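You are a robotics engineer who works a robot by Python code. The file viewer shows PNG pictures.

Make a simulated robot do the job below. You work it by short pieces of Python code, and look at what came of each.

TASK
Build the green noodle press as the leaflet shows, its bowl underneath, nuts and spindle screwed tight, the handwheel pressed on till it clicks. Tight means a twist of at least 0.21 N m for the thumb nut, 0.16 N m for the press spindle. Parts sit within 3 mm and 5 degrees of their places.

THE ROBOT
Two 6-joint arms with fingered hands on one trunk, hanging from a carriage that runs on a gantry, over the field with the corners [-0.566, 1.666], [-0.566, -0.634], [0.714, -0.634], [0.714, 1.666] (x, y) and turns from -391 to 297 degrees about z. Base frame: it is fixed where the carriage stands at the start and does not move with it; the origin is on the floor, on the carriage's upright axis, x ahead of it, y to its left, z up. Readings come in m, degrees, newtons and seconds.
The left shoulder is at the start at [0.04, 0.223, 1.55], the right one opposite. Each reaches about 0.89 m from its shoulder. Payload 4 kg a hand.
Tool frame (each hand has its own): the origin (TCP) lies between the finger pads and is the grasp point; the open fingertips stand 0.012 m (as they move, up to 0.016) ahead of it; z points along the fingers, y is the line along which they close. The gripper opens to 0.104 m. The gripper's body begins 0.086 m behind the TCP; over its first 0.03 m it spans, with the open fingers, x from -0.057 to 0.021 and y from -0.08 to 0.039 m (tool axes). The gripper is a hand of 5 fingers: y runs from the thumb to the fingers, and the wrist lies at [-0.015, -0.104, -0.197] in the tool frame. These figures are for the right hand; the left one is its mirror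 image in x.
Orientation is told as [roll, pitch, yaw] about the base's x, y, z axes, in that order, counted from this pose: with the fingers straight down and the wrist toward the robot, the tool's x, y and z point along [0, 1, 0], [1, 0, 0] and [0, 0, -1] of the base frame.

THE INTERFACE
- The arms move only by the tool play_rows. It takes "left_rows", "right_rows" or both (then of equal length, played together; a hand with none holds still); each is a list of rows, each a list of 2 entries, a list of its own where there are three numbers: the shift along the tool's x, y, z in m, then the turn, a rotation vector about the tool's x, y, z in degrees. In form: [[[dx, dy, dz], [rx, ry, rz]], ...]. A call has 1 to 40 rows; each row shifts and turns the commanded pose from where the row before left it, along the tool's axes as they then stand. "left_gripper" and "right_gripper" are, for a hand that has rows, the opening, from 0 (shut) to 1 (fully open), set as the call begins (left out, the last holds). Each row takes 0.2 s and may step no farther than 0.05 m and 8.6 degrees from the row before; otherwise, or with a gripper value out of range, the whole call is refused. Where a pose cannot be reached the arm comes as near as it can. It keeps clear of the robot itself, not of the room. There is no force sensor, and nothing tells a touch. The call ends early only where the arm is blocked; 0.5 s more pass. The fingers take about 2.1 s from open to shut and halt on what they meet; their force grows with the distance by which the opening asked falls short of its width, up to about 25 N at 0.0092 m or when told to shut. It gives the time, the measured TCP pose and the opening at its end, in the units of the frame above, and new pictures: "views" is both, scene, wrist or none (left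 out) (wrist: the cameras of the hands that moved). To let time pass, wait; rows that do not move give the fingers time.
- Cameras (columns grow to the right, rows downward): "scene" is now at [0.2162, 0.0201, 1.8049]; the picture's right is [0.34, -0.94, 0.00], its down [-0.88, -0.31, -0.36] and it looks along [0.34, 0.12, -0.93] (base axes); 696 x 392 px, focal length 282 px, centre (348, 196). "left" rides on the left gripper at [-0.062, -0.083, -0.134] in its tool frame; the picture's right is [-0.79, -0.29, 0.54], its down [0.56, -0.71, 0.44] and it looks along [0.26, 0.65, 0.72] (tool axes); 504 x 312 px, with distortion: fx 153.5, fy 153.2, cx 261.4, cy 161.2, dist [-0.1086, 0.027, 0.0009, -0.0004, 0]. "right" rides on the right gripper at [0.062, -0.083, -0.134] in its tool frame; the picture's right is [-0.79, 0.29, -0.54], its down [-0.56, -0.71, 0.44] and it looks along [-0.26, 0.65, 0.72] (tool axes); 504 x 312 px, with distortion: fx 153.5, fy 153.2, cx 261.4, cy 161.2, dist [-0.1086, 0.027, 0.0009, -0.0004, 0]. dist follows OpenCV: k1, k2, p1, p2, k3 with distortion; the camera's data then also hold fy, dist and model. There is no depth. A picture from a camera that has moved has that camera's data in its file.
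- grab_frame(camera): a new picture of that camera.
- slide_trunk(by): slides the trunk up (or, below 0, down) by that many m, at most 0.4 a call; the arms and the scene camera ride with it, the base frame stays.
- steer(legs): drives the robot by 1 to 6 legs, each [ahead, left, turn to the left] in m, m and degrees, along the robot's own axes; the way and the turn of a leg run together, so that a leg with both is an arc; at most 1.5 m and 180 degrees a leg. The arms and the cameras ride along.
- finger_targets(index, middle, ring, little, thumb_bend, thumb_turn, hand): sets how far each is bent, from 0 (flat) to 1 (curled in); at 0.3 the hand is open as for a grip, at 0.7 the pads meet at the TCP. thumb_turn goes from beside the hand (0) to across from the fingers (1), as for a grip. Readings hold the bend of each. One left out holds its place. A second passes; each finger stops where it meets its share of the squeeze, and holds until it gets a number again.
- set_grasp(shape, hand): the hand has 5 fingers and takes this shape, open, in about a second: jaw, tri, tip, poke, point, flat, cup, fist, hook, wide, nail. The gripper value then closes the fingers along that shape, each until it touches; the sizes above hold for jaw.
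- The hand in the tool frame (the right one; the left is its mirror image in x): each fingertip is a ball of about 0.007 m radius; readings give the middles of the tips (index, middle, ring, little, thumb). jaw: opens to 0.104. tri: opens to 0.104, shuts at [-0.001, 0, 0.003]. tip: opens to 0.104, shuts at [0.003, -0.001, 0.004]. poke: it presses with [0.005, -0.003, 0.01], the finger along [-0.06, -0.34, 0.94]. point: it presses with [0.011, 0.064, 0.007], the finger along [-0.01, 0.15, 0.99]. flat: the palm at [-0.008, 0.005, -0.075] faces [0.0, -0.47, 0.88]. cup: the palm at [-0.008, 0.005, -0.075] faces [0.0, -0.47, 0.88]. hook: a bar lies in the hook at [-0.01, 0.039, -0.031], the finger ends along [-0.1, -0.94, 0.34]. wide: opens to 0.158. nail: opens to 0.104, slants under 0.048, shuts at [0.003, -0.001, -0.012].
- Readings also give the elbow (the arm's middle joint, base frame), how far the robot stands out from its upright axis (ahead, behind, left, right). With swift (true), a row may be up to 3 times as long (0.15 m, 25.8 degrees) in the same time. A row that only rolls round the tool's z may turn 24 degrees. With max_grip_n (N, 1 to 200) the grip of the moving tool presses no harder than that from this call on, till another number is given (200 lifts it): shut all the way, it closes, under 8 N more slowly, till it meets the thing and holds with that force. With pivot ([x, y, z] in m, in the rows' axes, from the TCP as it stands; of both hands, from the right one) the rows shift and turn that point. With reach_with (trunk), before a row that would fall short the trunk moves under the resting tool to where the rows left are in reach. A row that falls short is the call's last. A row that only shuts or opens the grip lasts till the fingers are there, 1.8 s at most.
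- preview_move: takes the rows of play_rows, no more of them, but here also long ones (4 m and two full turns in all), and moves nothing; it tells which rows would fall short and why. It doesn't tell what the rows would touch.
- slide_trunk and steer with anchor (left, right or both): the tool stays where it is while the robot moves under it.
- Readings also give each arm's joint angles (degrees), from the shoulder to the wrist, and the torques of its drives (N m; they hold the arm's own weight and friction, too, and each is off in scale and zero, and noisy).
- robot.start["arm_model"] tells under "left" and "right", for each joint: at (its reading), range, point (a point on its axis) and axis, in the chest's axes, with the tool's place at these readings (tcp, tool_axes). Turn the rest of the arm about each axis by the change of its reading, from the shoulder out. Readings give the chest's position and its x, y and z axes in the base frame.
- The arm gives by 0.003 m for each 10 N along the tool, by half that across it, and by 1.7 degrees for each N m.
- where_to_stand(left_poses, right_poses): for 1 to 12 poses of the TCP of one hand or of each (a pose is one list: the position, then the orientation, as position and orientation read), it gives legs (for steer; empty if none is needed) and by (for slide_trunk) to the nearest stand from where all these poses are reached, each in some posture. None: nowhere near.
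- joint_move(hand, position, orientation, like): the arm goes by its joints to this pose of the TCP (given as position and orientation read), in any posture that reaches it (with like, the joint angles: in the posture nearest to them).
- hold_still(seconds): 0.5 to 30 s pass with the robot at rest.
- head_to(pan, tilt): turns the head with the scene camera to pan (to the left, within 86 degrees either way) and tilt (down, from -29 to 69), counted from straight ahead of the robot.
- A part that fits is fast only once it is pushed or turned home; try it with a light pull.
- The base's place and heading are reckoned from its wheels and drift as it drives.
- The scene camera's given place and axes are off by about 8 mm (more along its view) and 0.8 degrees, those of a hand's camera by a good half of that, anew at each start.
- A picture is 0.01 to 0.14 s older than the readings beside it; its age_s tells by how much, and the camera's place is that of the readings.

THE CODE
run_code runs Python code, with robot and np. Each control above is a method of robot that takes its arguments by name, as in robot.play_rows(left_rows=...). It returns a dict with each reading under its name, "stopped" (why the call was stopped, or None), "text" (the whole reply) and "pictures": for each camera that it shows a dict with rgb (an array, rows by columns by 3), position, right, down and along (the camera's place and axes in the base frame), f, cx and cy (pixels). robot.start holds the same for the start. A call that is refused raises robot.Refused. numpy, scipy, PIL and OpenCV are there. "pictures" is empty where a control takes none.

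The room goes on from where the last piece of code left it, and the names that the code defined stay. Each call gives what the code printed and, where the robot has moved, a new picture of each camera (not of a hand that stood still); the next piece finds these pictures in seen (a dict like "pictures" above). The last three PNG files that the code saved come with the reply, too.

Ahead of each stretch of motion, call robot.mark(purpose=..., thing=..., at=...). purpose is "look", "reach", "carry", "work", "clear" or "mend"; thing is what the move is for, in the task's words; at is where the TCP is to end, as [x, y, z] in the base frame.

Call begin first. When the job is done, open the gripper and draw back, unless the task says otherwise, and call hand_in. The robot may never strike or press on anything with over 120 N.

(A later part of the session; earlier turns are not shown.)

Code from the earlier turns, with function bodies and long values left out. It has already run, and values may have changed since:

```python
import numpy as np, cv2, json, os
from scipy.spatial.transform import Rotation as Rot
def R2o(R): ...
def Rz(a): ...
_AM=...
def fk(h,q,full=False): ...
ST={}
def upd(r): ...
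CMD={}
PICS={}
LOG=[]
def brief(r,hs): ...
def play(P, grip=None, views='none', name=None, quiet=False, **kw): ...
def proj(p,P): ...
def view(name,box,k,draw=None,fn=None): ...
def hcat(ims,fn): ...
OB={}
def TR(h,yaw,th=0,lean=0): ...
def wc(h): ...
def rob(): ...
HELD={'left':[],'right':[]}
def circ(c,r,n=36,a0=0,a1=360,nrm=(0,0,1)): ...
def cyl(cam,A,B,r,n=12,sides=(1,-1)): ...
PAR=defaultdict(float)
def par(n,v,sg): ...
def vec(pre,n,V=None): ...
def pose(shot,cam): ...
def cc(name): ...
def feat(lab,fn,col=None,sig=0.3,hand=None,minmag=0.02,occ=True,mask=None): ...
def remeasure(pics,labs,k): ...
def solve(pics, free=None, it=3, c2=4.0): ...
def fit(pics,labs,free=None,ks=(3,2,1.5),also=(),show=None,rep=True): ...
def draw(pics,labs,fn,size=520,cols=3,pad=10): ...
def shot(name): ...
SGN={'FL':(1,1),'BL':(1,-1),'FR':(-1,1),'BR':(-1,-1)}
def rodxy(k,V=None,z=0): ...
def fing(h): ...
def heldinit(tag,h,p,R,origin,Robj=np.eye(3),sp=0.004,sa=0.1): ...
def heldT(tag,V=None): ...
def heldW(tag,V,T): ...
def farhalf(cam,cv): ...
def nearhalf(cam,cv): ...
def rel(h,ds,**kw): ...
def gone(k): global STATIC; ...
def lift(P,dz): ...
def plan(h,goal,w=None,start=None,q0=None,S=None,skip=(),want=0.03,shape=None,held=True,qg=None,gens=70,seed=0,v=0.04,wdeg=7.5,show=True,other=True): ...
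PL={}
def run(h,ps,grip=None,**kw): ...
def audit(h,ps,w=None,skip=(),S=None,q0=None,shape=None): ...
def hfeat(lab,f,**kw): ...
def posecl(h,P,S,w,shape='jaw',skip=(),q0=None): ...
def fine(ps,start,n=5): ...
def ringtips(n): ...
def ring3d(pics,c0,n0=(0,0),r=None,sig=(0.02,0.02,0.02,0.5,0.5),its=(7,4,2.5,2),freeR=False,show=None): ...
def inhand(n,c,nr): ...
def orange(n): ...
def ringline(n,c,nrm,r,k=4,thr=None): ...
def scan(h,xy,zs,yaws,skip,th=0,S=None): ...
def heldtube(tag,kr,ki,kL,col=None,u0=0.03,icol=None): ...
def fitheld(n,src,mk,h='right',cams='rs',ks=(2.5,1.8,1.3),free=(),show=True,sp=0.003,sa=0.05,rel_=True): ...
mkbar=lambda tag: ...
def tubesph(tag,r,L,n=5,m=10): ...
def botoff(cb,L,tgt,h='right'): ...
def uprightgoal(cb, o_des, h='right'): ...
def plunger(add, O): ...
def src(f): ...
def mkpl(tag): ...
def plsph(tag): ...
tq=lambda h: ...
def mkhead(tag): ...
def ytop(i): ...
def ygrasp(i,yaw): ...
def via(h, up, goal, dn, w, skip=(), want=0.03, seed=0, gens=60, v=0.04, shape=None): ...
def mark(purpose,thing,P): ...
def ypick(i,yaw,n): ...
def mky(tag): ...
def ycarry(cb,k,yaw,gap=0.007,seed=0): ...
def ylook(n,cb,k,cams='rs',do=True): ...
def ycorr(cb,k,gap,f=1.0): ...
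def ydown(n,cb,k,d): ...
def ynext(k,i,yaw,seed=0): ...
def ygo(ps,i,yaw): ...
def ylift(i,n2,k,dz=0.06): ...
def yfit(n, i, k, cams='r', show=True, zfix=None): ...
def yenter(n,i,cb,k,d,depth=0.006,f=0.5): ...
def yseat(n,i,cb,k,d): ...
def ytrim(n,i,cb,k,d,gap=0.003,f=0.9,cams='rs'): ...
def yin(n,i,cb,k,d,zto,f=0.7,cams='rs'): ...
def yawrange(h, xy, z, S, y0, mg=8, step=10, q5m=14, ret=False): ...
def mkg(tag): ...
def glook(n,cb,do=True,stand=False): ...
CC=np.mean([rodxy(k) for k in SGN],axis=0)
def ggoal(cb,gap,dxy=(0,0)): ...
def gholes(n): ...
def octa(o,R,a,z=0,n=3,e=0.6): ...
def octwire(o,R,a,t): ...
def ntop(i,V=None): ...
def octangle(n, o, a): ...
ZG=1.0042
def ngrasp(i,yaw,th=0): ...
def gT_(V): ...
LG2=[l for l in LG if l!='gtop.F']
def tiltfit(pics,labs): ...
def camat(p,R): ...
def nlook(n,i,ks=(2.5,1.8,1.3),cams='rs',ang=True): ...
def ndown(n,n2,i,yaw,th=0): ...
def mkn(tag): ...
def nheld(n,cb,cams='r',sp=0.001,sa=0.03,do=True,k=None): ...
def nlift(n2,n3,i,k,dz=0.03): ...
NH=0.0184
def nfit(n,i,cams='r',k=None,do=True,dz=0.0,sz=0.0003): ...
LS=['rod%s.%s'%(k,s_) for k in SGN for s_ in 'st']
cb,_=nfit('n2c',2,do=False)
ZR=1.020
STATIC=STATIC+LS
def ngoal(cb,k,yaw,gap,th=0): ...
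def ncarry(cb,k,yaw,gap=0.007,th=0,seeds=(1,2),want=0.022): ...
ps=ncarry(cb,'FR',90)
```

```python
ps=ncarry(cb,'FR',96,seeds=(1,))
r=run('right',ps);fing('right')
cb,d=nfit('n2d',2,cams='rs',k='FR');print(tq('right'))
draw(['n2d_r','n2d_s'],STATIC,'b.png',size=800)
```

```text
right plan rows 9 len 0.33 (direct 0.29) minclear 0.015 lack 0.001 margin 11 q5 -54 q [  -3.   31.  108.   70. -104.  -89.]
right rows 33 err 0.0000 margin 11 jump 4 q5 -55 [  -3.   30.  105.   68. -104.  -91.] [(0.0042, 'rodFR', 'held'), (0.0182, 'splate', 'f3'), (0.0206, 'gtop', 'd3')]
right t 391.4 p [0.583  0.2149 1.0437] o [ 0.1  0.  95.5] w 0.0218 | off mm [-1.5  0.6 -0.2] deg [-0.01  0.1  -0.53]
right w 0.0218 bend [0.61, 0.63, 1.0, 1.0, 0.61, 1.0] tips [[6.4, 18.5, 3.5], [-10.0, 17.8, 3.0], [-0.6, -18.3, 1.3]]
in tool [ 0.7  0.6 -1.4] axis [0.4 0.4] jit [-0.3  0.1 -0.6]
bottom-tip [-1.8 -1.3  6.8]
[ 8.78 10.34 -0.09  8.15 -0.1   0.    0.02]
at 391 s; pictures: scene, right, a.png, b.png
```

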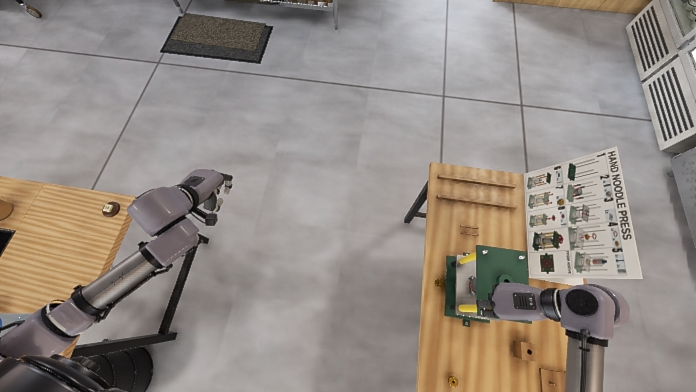

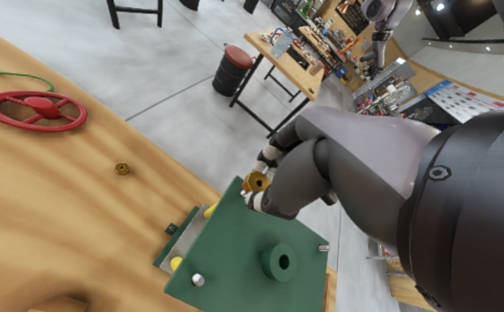

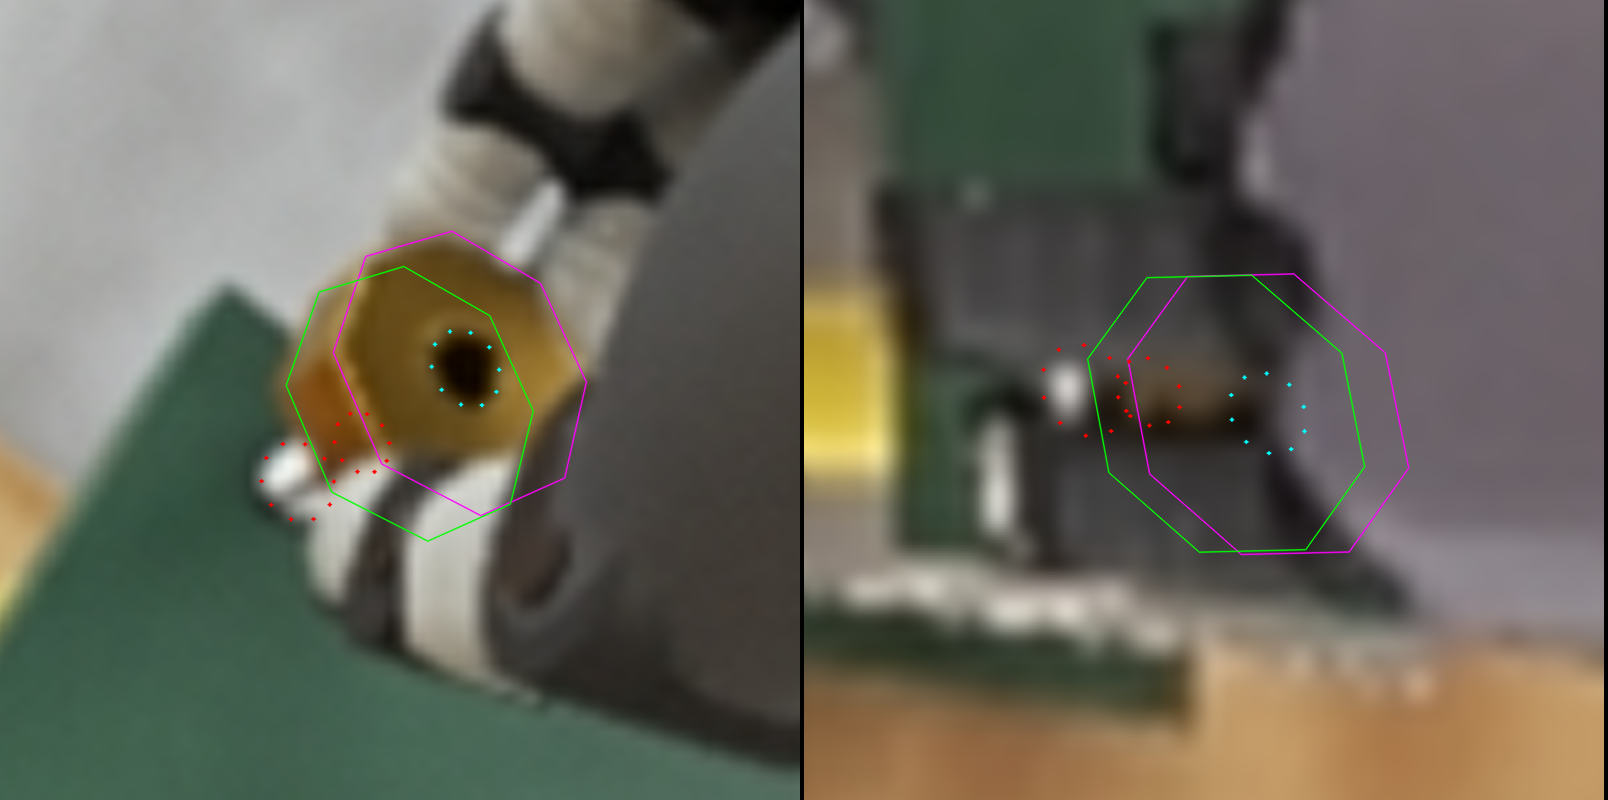

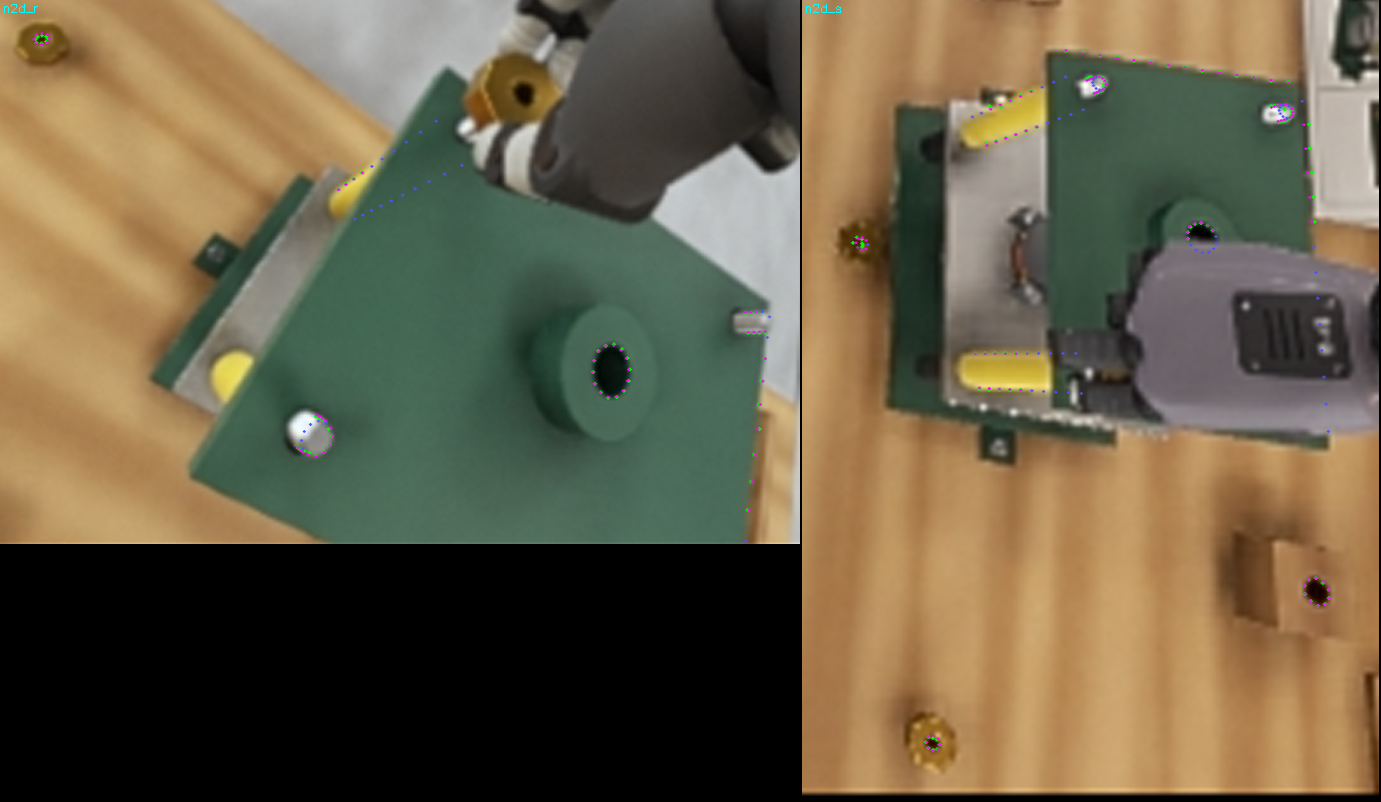

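```python
def ntrim(n,i,k,d,gap=0.0025,f=0.9):
    rel('right',[[-d[0]*f,-d[1]*f,-max(0,d[2]-gap)]],v=0.004)
    return nfit(n,i,k=k)
cb,d=ntrim('n2e',2,'FR',d);print(tq('right'))
```

```text
right t 392.1 p [0.5855 0.2156 1.0409] o [ 0.2  0.  95.4] w 0.0218 | off mm [-0.7  0.1  1.3] deg [-0.02  0.2  -0.63]
in tool [ 0.7  0.7 -1.4] axis [0.6 0.4] jit [-0.7 -0.5 -1. ]
bottom-tip [-0.2 -0.   2.3]
[ 9.73 10.16 -0.03  8.27 -0.11 -0.1   0.  ]
at 392 s; pictures: scene, right, a.png
```

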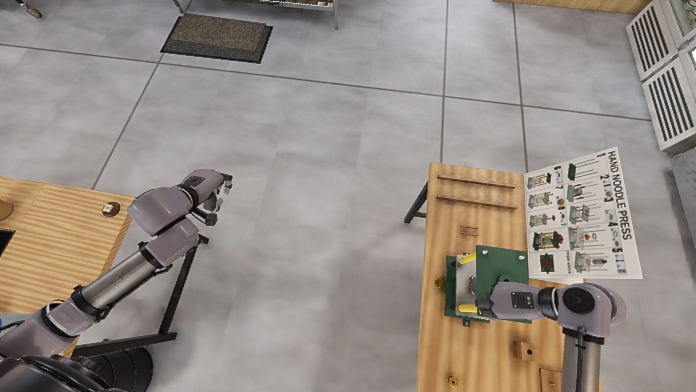

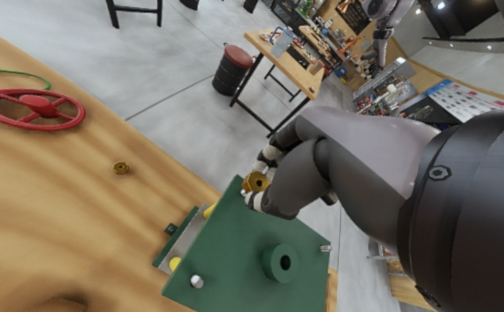

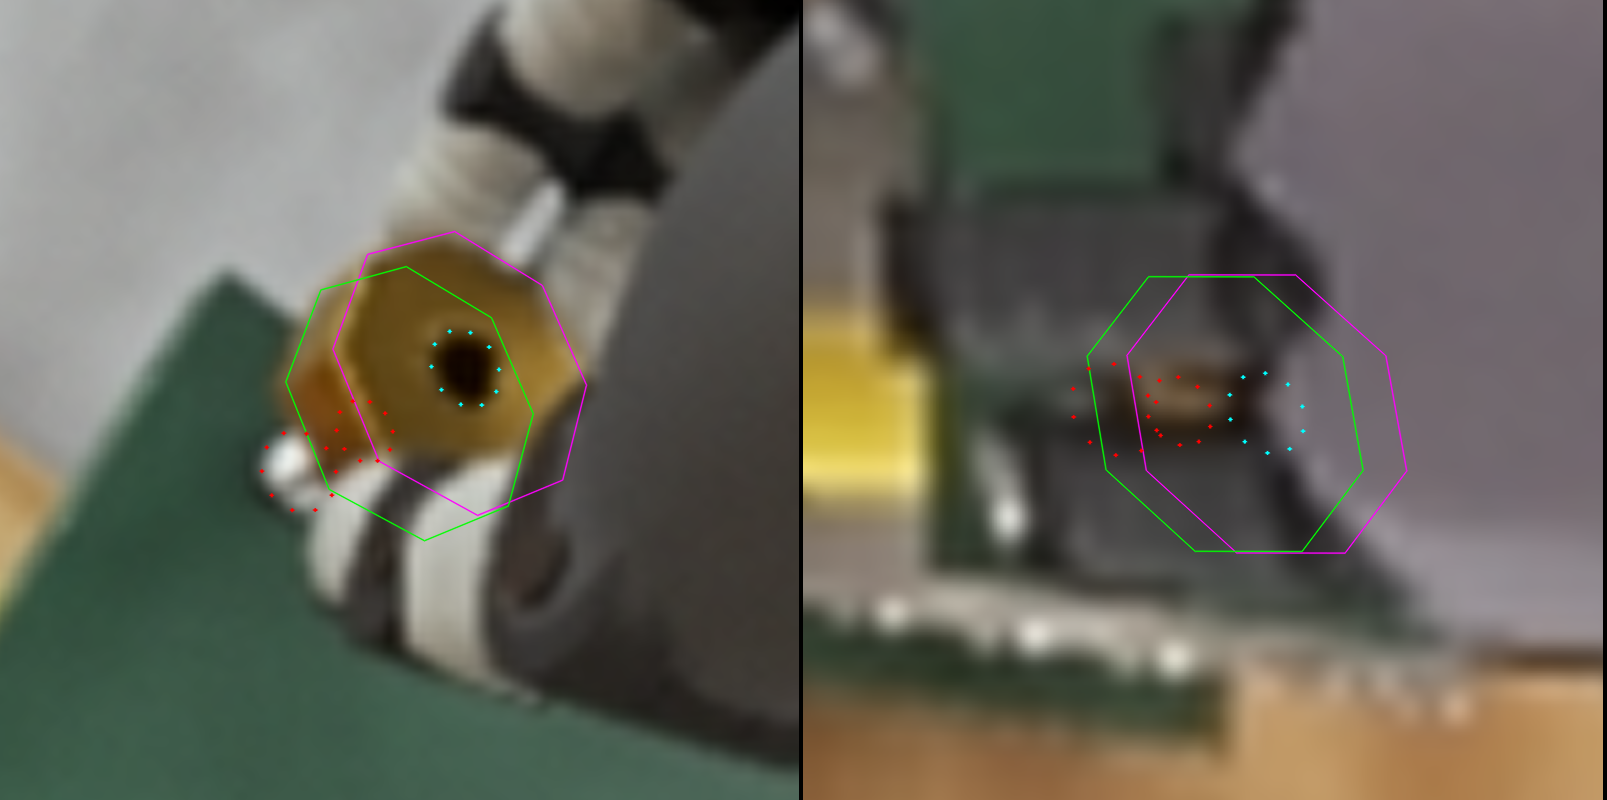

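```python
def nfeel(n,i,k,d,first=0.005,step=0.003,maxd=0.018):
    t0=tq('right');z0=wc('right')[0][2];m0=ST['right_position'][2];tot=0
    while tot<maxd:
        s_=first if tot==0 else step
        rel('right',[[0,0,-s_]],v=0.003,quiet=True);tot+=s_;dt=tq('right')-t0
        print('cmd %.1f moved %.1f'%(tot*1000,(m0-ST['right_position'][2])*1000),dt.round(1))
        if dt[3]<-0.9: break
    return nfit(n,i,k=k)
cb,d=nfeel('n2f',2,'FR',d);fing('right')
```

```text
cmd 5.0 moved 4.5 [-0.5 -0.3  0.  -0.7  0.  -0.   0. ]
cmd 8.0 moved 8.0 [ 0.2 -0.4 -0.1 -0.   0.1  0.1  0. ]
cmd 11.0 moved 11.0 [-0.1 -0.7 -0.1 -0.1  0.2  0.  -0. ]
cmd 14.0 moved 14.0 [-0.8 -1.7 -0.2  0.2  0.7  0.1  0. ]
cmd 17.0 moved 14.3 [-2.3 -2.  -0.1 -1.5  0.4  0.3 -0. ]
in tool [ 0.   0.5 -1.4] axis [0.5 0.3] jit [ 0.1 -0.4 -1.1]
bottom-tip [  0.2   0.  -11.4]
right w 0.0225 bend [0.62, 0.64, 1.0, 1.0, 0.61, 1.0] tips [[7.0, 18.1, 3.2], [-9.7, 16.1, 2.5], [-1.2, -18.9, 2.6]]
at 395 s; pictures: scene, right, a.png
```

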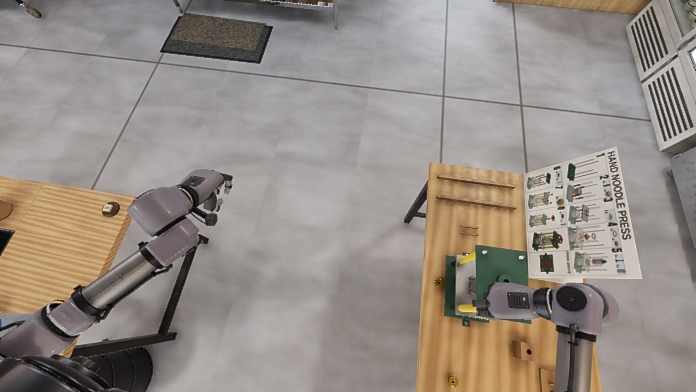

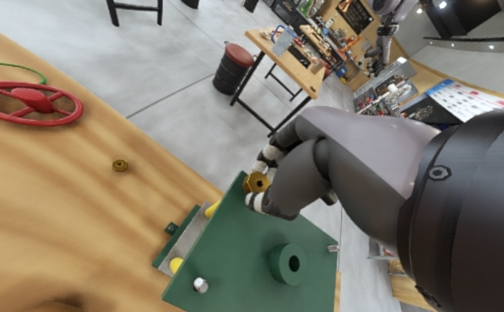

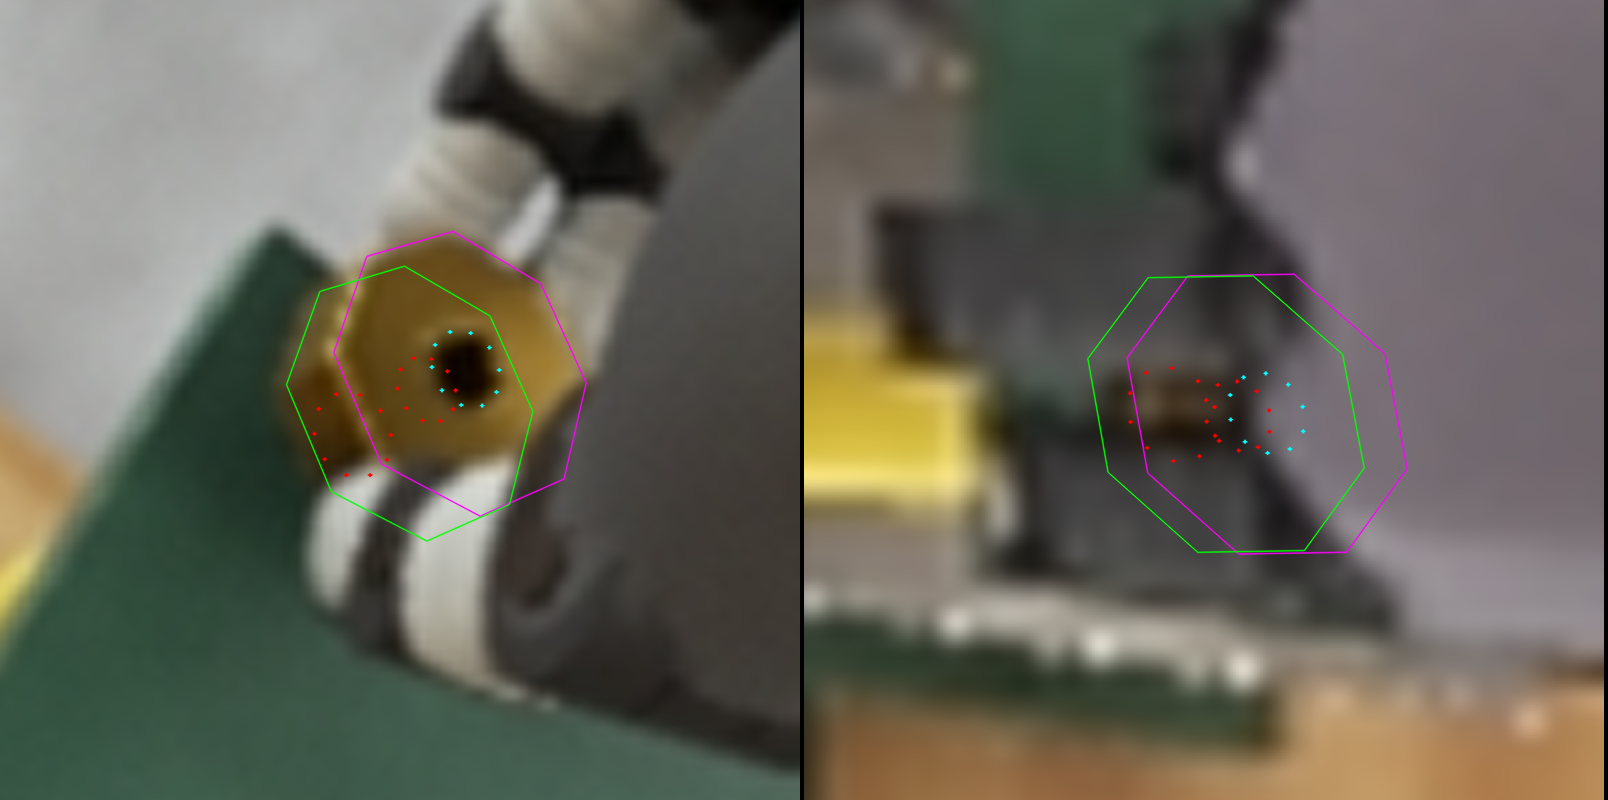

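```python
def rollrows(deg,step=15,dz=0.0):
    # deg: about the tool's z (positive = clockwise seen from above)
    n=int(np.ceil(abs(deg)/step+0.9)) if abs(deg)>step else 1;w=np.ones(n)
    if n>2: w[0]=0.6;w[-1]=0.5
    w/=w.sum();return [[[0,0,float(dz*x)],[0,0,float(deg*x)]] for x in w]
def roll(deg,step=15,dz=0.0,grip=None,pre=(),post=(),h='right',**kw):
    rows=list(pre)+rollrows(deg,step,dz)+list(post);a=dict(kw);a[h+'_rows']=rows
    if grip is not None: a[h+'_gripper']=float(grip)
    r=robot.play_rows(**a);upd(r);LOG.append({k:v for k,v in r.items() if k!='pictures'})
    p,R=CMD[h]
    for s_,t_ in rows: p=p+R@np.array(s_);R=R@Rot.from_rotvec(np.radians(t_)).as_matrix()
    CMD[h]=(p,R);brief(r,[h]);
    if r.get('stopped') or 'short' in r['text']: print(r['text'][:600])
    return r
print(R2o(wc('right')[1]))
pv_=robot.preview_move(right_rows=rollrows(222));print(pv_['text'][:400])
mark('work','thumb nut',wc('right'))
z_before=pose('n2f','right')[0][2]
r=roll(222);print(tq('right'));fing('right')
cb,d=nfit('n2g',2,k='FR')
```

```text
[ 0.  0. 96.]
every row is in reach
right fingertips at the last pose, as now bent (base frame): [[0.579, 0.197, 1.02], [0.567, 0.209, 1.02], [0.565, 0.235, 1.089], [0.554, 0.247, 1.094], [0.595, 0.232, 1.02]]
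right t 399.0 p [0.5838 0.2164 1.0252] o [  -0.2   -0.1 -126.1] w 0.0222 | off mm [-2.4  0.9  2.6] deg [ 0.04  0.22 -0.13]
[ 8.95 -2.33 -0.23  6.56 -0.75  0.48  0.11]
right w 0.0222 bend [0.62, 0.64, 1.0, 1.0, 0.61, 1.0] tips [[7.0, 18.1, 3.2], [-9.7, 16.1, 2.5], [-1.4, -17.7, 2.6]]
in tool [-0.2  0.8 -1.5] axis [0.2 0.2] jit [0.6 0.1 0.1]
bottom-tip [ -0.2   0.2 -11.5]
at 399 s; pictures: scene, right, a.png
```

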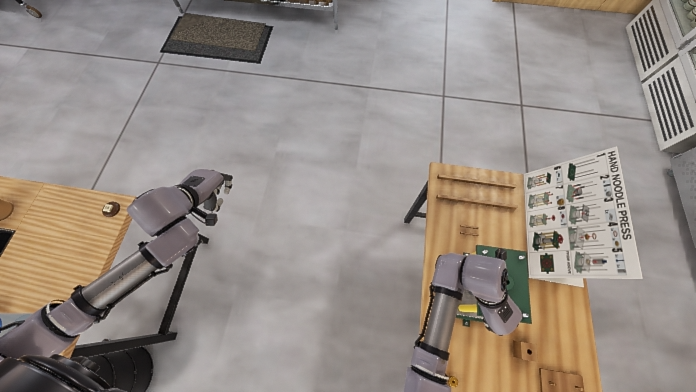

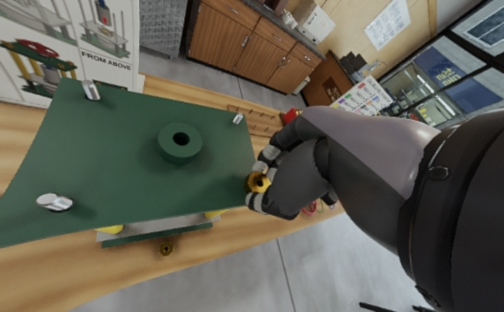

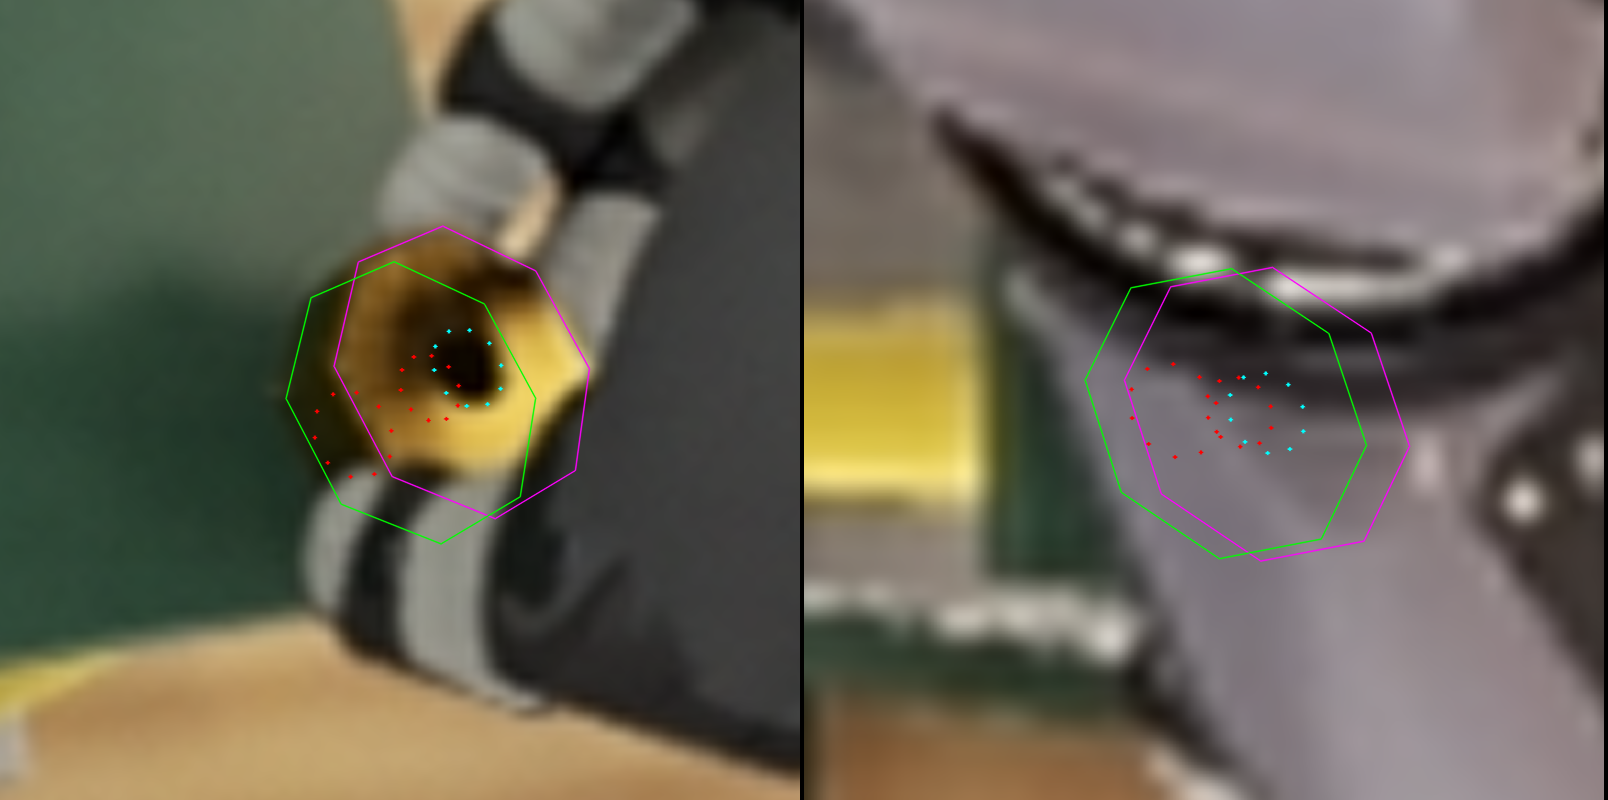

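```python
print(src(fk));print(len(LOG))
def links(h,q):
    m=_AM[h];x,X,P,A=fk(h,q,True);return x,X,P,A
def greg(h,q):
    x,X,P,A=links(h,q);g=np.array([0,0,-9.81]);F=[]
    # link frames: built from successive axes
    fr=[]
    for l in range(6):
        nxt=A[l+1] if l<5 else X[:,0]
        e1=A[l];e2=np.cross(e1,nxt);e2/=np.linalg.norm(e2);fr.append([e1,e2,np.cross(e1,e2)])
    for j in range(6):
        f=[1.]
        for l in range(j,6):
            f+= [A[j]@np.cross(e,g) for e in fr[l]]
        F.append(np.array(f))
    return F
def six(v): return np.array(v)[[0,1,3,4,5,6]]
DAT=[(six(L_['right_joint angles']),six(L_['right_joint torques'])) for L_ in LOG if 'right_joint angles' in L_]
keepi=[0]+[i for i in range(1,len(DAT)) if np.abs(DAT[i][0]-DAT[i-1][0]).max()>0.3];DAT=[DAT[i] for i in keepi];print(len(DAT))
Fs=[greg('right',q) for q,_ in DAT];GM=[]
for j in range(6):
    A_=np.array([f[j] for f in Fs]);y=np.array([t_[j] for _,t_ in DAT]);w=np.ones(len(y))
    for it in range(15):
        c=np.linalg.solve((A_.T*w)@A_+1e-4*np.eye(A_.shape[1]),(A_.T*w)@y);r_=y-A_@c;s_=1.48*np.median(np.abs(r_));w=1/(1+(r_/(2*s_))**2)
    GM.append(c);print(j,'sd %.3f'%s_,np.percentile(r_,[10,25,50,75,90]).round(2))
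    GS=globals().setdefault('GS',np.zeros(6));GS[j]=s_
def wrench(st=None,h='right',at=(0,0,0.004)):
    st=st or ST;q=six(st[h+'_joint angles']);t_=six(st[h+'_joint torques']);x,X,P,A=links(h,q);F=greg(h,q)
    r_=t_-np.array([F[j]@GM[j] for j in range(6)]);x=x+X@np.array(at)
    J=np.hstack([np.cross(A,x-P),A])@np.kron(np.eye(2),X)   # tool axes
    W=1/GS**2;Pr=np.diag(1/np.array([20,20,20,0.15,0.15,0.6])**2);H=(J.T*W)@J+Pr;f=np.linalg.solve(H,(J.T*W)@r_)
    return f,np.sqrt(np.diag(np.linalg.inv(H)))
def wrep(st=None):
    f,s_=wrench(st);print('hand exerts F',f[:3].round(1),'M',f[3:].round(2),'| sd',s_[[0,1,2]].round(1),s_[5].round(2));return f
for L_ in LOG[-10:]: wrep(L_)
```

```text
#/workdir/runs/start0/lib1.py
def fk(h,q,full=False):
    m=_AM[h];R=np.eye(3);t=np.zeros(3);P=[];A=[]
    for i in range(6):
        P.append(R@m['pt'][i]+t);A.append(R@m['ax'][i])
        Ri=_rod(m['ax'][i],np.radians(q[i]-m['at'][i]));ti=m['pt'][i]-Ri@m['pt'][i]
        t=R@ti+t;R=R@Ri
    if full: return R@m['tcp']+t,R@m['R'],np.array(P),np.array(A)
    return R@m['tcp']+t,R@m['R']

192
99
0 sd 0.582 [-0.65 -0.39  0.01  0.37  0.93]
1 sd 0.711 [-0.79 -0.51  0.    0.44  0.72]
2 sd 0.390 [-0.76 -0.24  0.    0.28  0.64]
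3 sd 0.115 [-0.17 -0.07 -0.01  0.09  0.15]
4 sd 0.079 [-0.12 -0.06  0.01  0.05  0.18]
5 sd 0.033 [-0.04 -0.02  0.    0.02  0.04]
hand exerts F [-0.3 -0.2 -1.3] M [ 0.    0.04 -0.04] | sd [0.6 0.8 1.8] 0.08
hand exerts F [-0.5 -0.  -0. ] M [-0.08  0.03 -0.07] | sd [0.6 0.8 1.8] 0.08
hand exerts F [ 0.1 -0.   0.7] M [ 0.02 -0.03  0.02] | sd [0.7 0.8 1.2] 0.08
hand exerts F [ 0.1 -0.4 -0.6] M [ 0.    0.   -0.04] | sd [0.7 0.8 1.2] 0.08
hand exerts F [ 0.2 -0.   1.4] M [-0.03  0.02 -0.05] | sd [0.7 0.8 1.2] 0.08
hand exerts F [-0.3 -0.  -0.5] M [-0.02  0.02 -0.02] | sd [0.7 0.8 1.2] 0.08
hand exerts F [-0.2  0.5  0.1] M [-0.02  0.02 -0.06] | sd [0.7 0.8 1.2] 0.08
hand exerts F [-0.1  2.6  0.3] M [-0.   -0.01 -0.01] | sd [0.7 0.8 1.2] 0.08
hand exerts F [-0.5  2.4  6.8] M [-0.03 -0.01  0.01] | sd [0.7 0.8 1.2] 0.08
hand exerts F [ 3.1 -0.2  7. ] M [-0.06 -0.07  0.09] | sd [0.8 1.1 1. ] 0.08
at 399 s; pictures: none, as the robot has not moved
```

```python
def nstand(n,k,z0,a0,do=True,show=True):
    if do: shot(n)
    tg='S%s@%s'%(k,n);par(tg+':z',z0,0.003);par(tg+':a',np.radians(a0),0.15)
    O=lambda V:rodxy(k,V,z=V[tg+':z']);RR=lambda V:Rz(np.degrees(V[tg+':a']))
    feat(tg+'.h',lambda V,c:circ(O(V),V['Nh'],14),col=(1,1,0.3),minmag=0.006,occ=False)
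    feat(tg+'.t',lambda V,c:octa(O(V),RR(V),V['Na']),col=None,minmag=0.012,sig=0.5,mask=farhalf)
    feat(tg+'.b',lambda V,c:octa(O(V),RR(V),V['Na'],-V['Nt']),col=None,minmag=0.01,mask=nearhalf,sig=0.5)
    L=[tg+s_ for s_ in('.h','.t','.b')];x=n+'_r';ob=dict(OB,nheld=('c',*rodxy(k)[:2],0.016,z0-0.0184,z0))
    for ks in (2.2,1.6,1.2):
        PICS[x]['obs']=ob;remeasure([x],[l for l in STATIC if not l.startswith('rod'+k)],ks);PICS[x]['obs']={'table':OB['table']};remeasure([x],L,ks);PICS[x]['obs']=ob
        solve([x],lambda k_:k_.startswith((tg+':','j:'+n+':')),it=3)
    Pm,Rm=pose(n,'right');o=O(PAR);t=Rm.T@(o-Pm);an=np.degrees(PAR[tg+':a'])
    print('nut top %.4f gap %.1f'%(o[2],(o[2]-NH-ZG)*1000),'in tool',(t*1000).round(1),'flats rel. hand %.1f'%((an-R2o(Rm)[2]+22.5)%45-22.5))
    if show:
        cam=cc(x);uv=proj(cam,(o-[0,0,0.005])[None])[0];r_=26
        return o,view(x,(uv[0]-r_,uv[1]-r_,uv[0]+r_,uv[1]+r_),11,draw=octwire(o,RR(PAR),PAR['Na'],PAR['Nt'])+[(circ(o,0.004,10)[0],(0,255,255))])
    return o,None
o1,im1=nstand('n2g','FR',ZG+NH+0.004,-126+3,do=False)
Z3=[0,0,0];ZROW=[Z3,Z3]
try:
    roll(-225,step=22,dz=-0.002,grip=0.042/0.104,pre=[ZROW])
except robot.Refused as e: print('refused',e)
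o2,im2=nstand('n2h','FR',o1[2],99+3);wrep()
hcat([im1,im2],'a.png')
```

```text
nut top 1.0270 gap 4.4 in tool [-0.1  0.9 -1.7] flats rel. hand 11.7
right t 403.1 p [0.5841 0.2167 1.0252] o [-0.3  0.  98.8] w 0.0426 | off mm [-2.1  1.2  0.6] deg [ 0.05 -0.3  -0.23]
nut top 1.0263 gap 3.7 in tool [ 0.6 -0.4 -1.1] flats rel. hand 7.5
hand exerts F [ 0.1 -0.1  1.2] M [-0.02  0.01 -0.05] | sd [0.7 0.8 1.1] 0.08
at 403 s; pictures: scene, right, a.png
```

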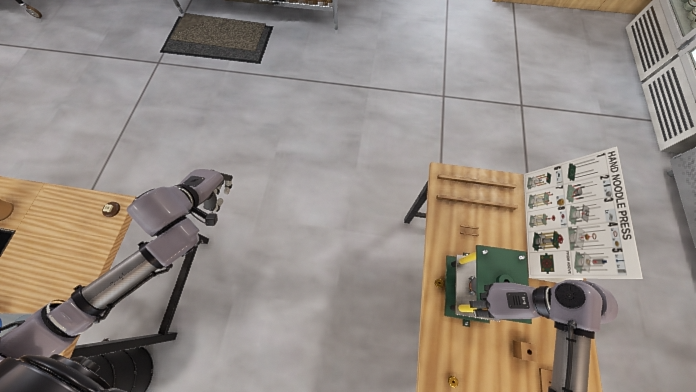

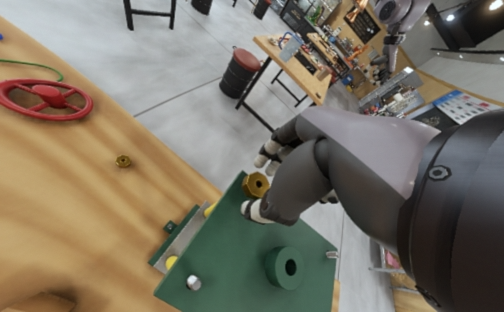

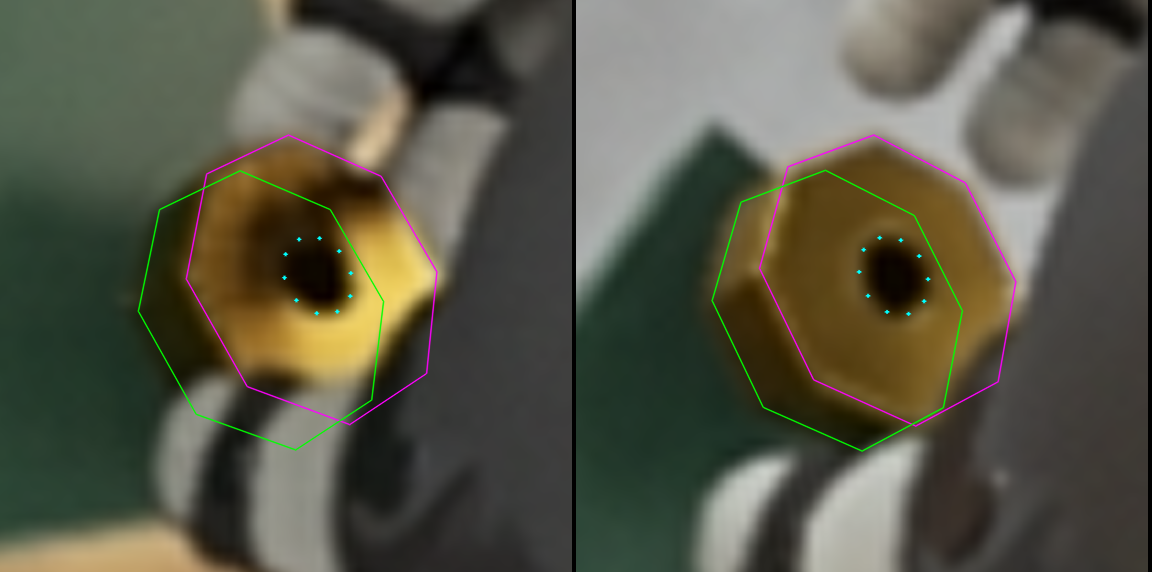

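```python
NS={}
def stroke(n,k,deg=225,dz=0.0015,step=19):
    roll(deg,step=step,dz=dz,grip=0.017/0.104,pre=[ZROW],max_grip_n=20);f=wrep();fing('right')
    o,im=nstand(n,k,NS['z']-0.0007,R2o(wc('right')[1])[2]+5);NS['z']=o[2];NS['im']=im;return f
def back(n,k,deg=225,dz=-0.0007):
    roll(-deg,step=23,dz=dz,grip=0.041/0.104,pre=[ZROW]);wrep()
    o,im=nstand(n,k,NS['z'],R2o(wc('right')[1])[2]+5);NS['z']=o[2];hcat([NS['im'],im],'a.png');return o
NS['z']=o2[2]
f=stroke('n2i','FR')
if f[5]<0.2: back('n2j','FR')
```

```text
right t 407.0 p [0.5832 0.2161 1.0255] o [  -0.1   -0.2 -126.5] w 0.0211 | off mm [-3.   0.6  2.4] deg [-0.1   0.2  -0.53]
hand exerts F [2.  0.4 2.4] M [ 0.01 -0.11  0.05] | sd [0.8 1.1 1. ] 0.08
right w 0.0211 bend [0.61, 0.63, 1.0, 1.0, 0.62, 1.0] tips [[7.7, 18.8, 3.8], [-10.1, 15.9, 3.3], [-0.5, -18.7, 3.8]]
nut top 1.0264 gap 3.8 in tool [ 0.4  1.  -1.3] flats rel. hand 13.0
right t 411.0 p [0.5834 0.2174 1.0252] o [-0.3 -0.1 99. ] w 0.0415 | off mm [-2.8  1.9  1.4] deg [ 0.15 -0.28 -0.03]
hand exerts F [ 0.2 -0.3  1.5] M [-0.06  0.06 -0.01] | sd [0.7 0.8 1.1] 0.08
nut top 1.0255 gap 2.9 in tool [ 1.3 -0.2 -0.4] flats rel. hand 9.0
at 411 s; pictures: scene, a.png
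```

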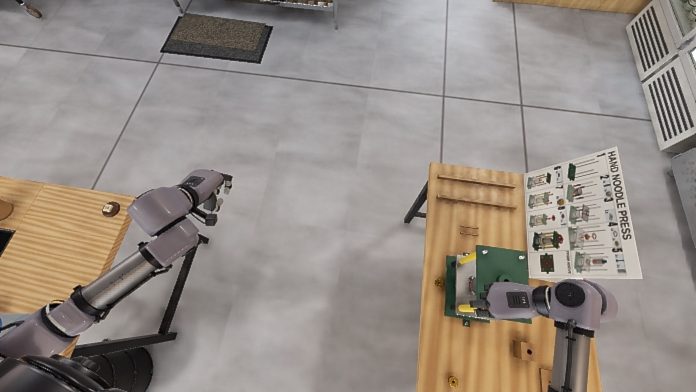

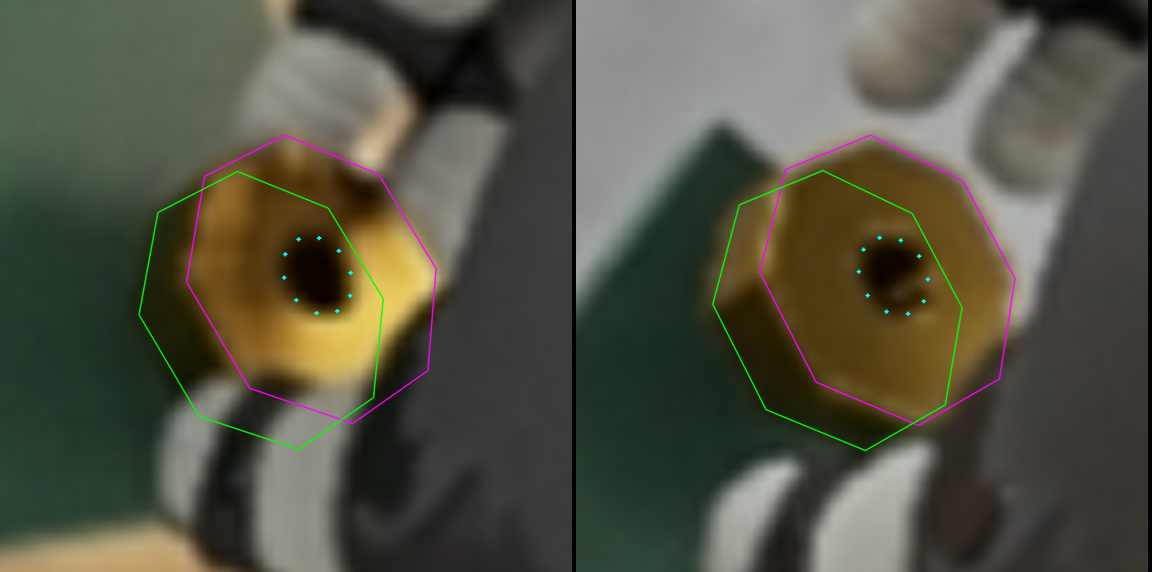

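```python
def stroke(n,k,deg=225,dz=0.001,step=20,gn=14):
    roll(deg,step=step,dz=dz,grip=0.017/0.104,pre=[ZROW],max_grip_n=gn);f=wrep();fing('right')
    o,im=nstand(n,k,NS['z']-0.0007,R2o(wc('right')[1])[2]+8);NS['z']=o[2];NS['im']=im;return f
TURN={'FR':222+225}
for j in (3,4):
    f=stroke('n2s%d'%j,'FR');TURN['FR']+=225
    if f[5]>0.2: break
    back('n2r%d'%j,'FR',dz=-0.0002)
print(TURN)
```

```text
right t 414.6 p [0.5826 0.2173 1.0243] o [   0.3    0.2 -126.3] w 0.0224 | off mm [-3.6  1.8  1.5] deg [-0.02 -0.36 -0.33]
hand exerts F [4.6 0.3 2.4] M [ 0.01 -0.13  0.09] | sd [0.8 1.1 1. ] 0.08
right w 0.0224 bend [0.62, 0.64, 1.0, 1.0, 0.6, 1.0] tips [[7.4, 18.8, 4.1], [-10.2, 15.5, 3.1], [-1.1, -18.7, 2.2]]
nut top 1.0258 gap 3.2 in tool [ 0.6  0.7 -1.9] flats rel. hand 16.8
right t 418.5 p [0.5847 0.2163 1.0249] o [-0.3  0.  98.4] w 0.0423 | off mm [-1.5  0.8  1.9] deg [ 0.05 -0.3  -0.63]
hand exerts F [ 0.1 -0.3  1. ] M [-0.04  0.06  0.01] | sd [0.7 0.8 1.1] 0.08
nut top 1.0248 gap 2.2 in tool [ 0.8  0.4 -0.8] flats rel. hand 13.7
right t 422.4 p [0.5847 0.2178 1.0235] o [   0.2    0.  -126.4] w 0.0251 | off mm [-1.5  2.3  1.5] deg [-0.12 -0.16 -0.43]
hand exerts F [2.1 2.8 2.3] M [ 0.03 -0.11  0.07] | sd [0.8 1.1 1. ] 0.08
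right w 0.0251 bend [0.62, 0.64, 1.0, 1.0, 0.6, 1.0] tips [[7.3, 18.1, 3.3], [-10.3, 15.9, 3.2], [-0.9, -18.4, 1.8]]
nut top 1.0248 gap 2.2 in tool [ 0.4  1.1 -0.9] flats rel. hand 18.9
right t 426.3 p [0.5849 0.217  1.0233] o [-0.3 -0.2 98.7] w 0.0417 | off mm [-1.3  1.5  1.1] deg [ 0.24 -0.27 -0.33]
hand exerts F [ 0.3 -0.2  1.4] M [-0.02  0.03 -0.03] | sd [0.7 0.8 1.1] 0.08
nut top 1.0242 gap 1.6 in tool [ 1.2 -0.1 -1.4] flats rel. hand 13.8
{'FR': 897}
at 426 s; pictures: scene, a.png
```

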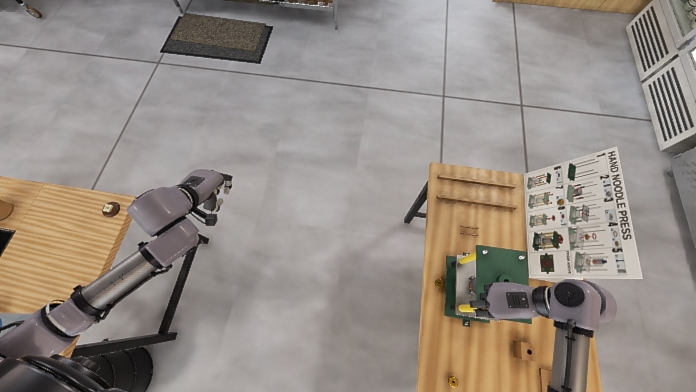

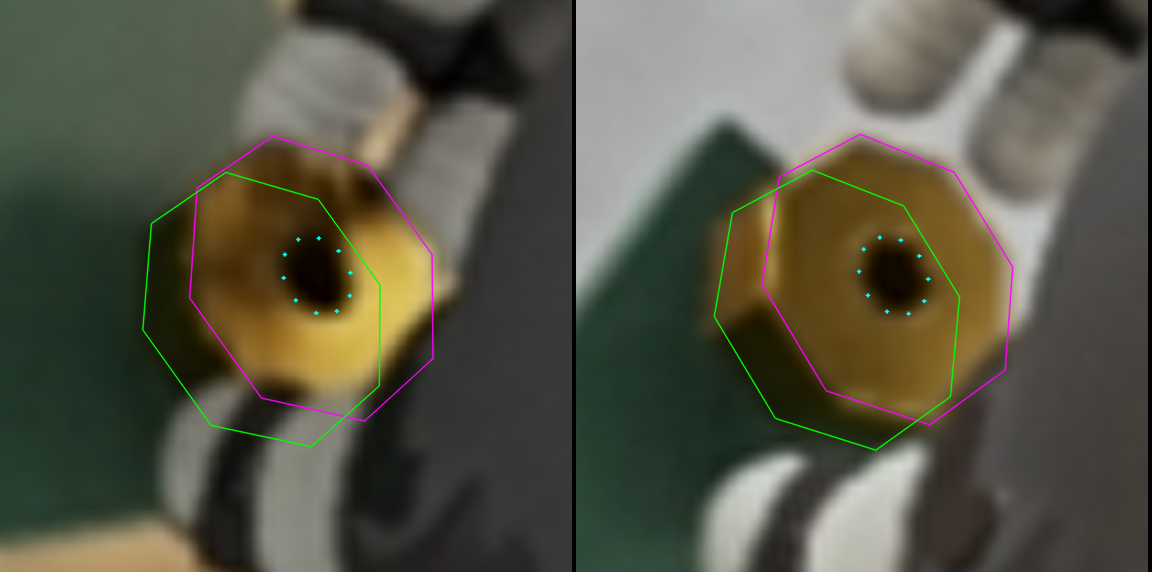

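```python
def chunks(n,k,parts=(75,75,75),gn=20,thr=0.22,dzr=0.001/225):
    first=True
    for j,deg in enumerate(parts):
        kw=dict(grip=0.017/0.104,pre=[ZROW],max_grip_n=gn) if first else {}
        roll(deg,step=20,dz=dzr*deg,**kw);first=False;f=wrep();TURN[k]+=deg
        if f[5]>thr: break
    fing('right');o,im=nstand(n,k,NS['z']-0.0005,R2o(wc('right')[1])[2]+14);NS['z']=o[2];NS['im']=im;hcat([im],'a.png');print(TURN);return f
f=chunks('n2s5','FR',(112,113))
```

```text
right t 429.3 p [0.5834 0.2157 1.0234] o [ -0.2   0.3 -13.3] w 0.0229 | off mm [-2.8  0.2  1.6] deg [-0.13  0.34 -0.33]
hand exerts F [4.2 1.  0.9] M [ 0.11 -0.05 -0.  ] | sd [0.9 1.1 1.3] 0.09
right t 431.3 p [0.583  0.218  1.0225] o [  -0.3   -0.2 -126.3] w 0.0224 | off mm [-3.2  2.5  1.3] deg [ 0.02  0.36 -0.33]
hand exerts F [3.8 1.6 2.5] M [ 0.01 -0.11  0.05] | sd [0.8 1.1 1. ] 0.08
right w 0.0224 bend [0.62, 0.64, 1.0, 1.0, 0.61, 1.0] tips [[6.7, 18.1, 3.7], [-9.8, 15.6, 3.4], [0.2, -19.5, 2.0]]
nut top 1.0240 gap 1.4 in tool [ 0.8  1.  -1.5] flats rel. hand 20.5
{'FR': 1122}
at 431 s; pictures: scene, right, a.png
```

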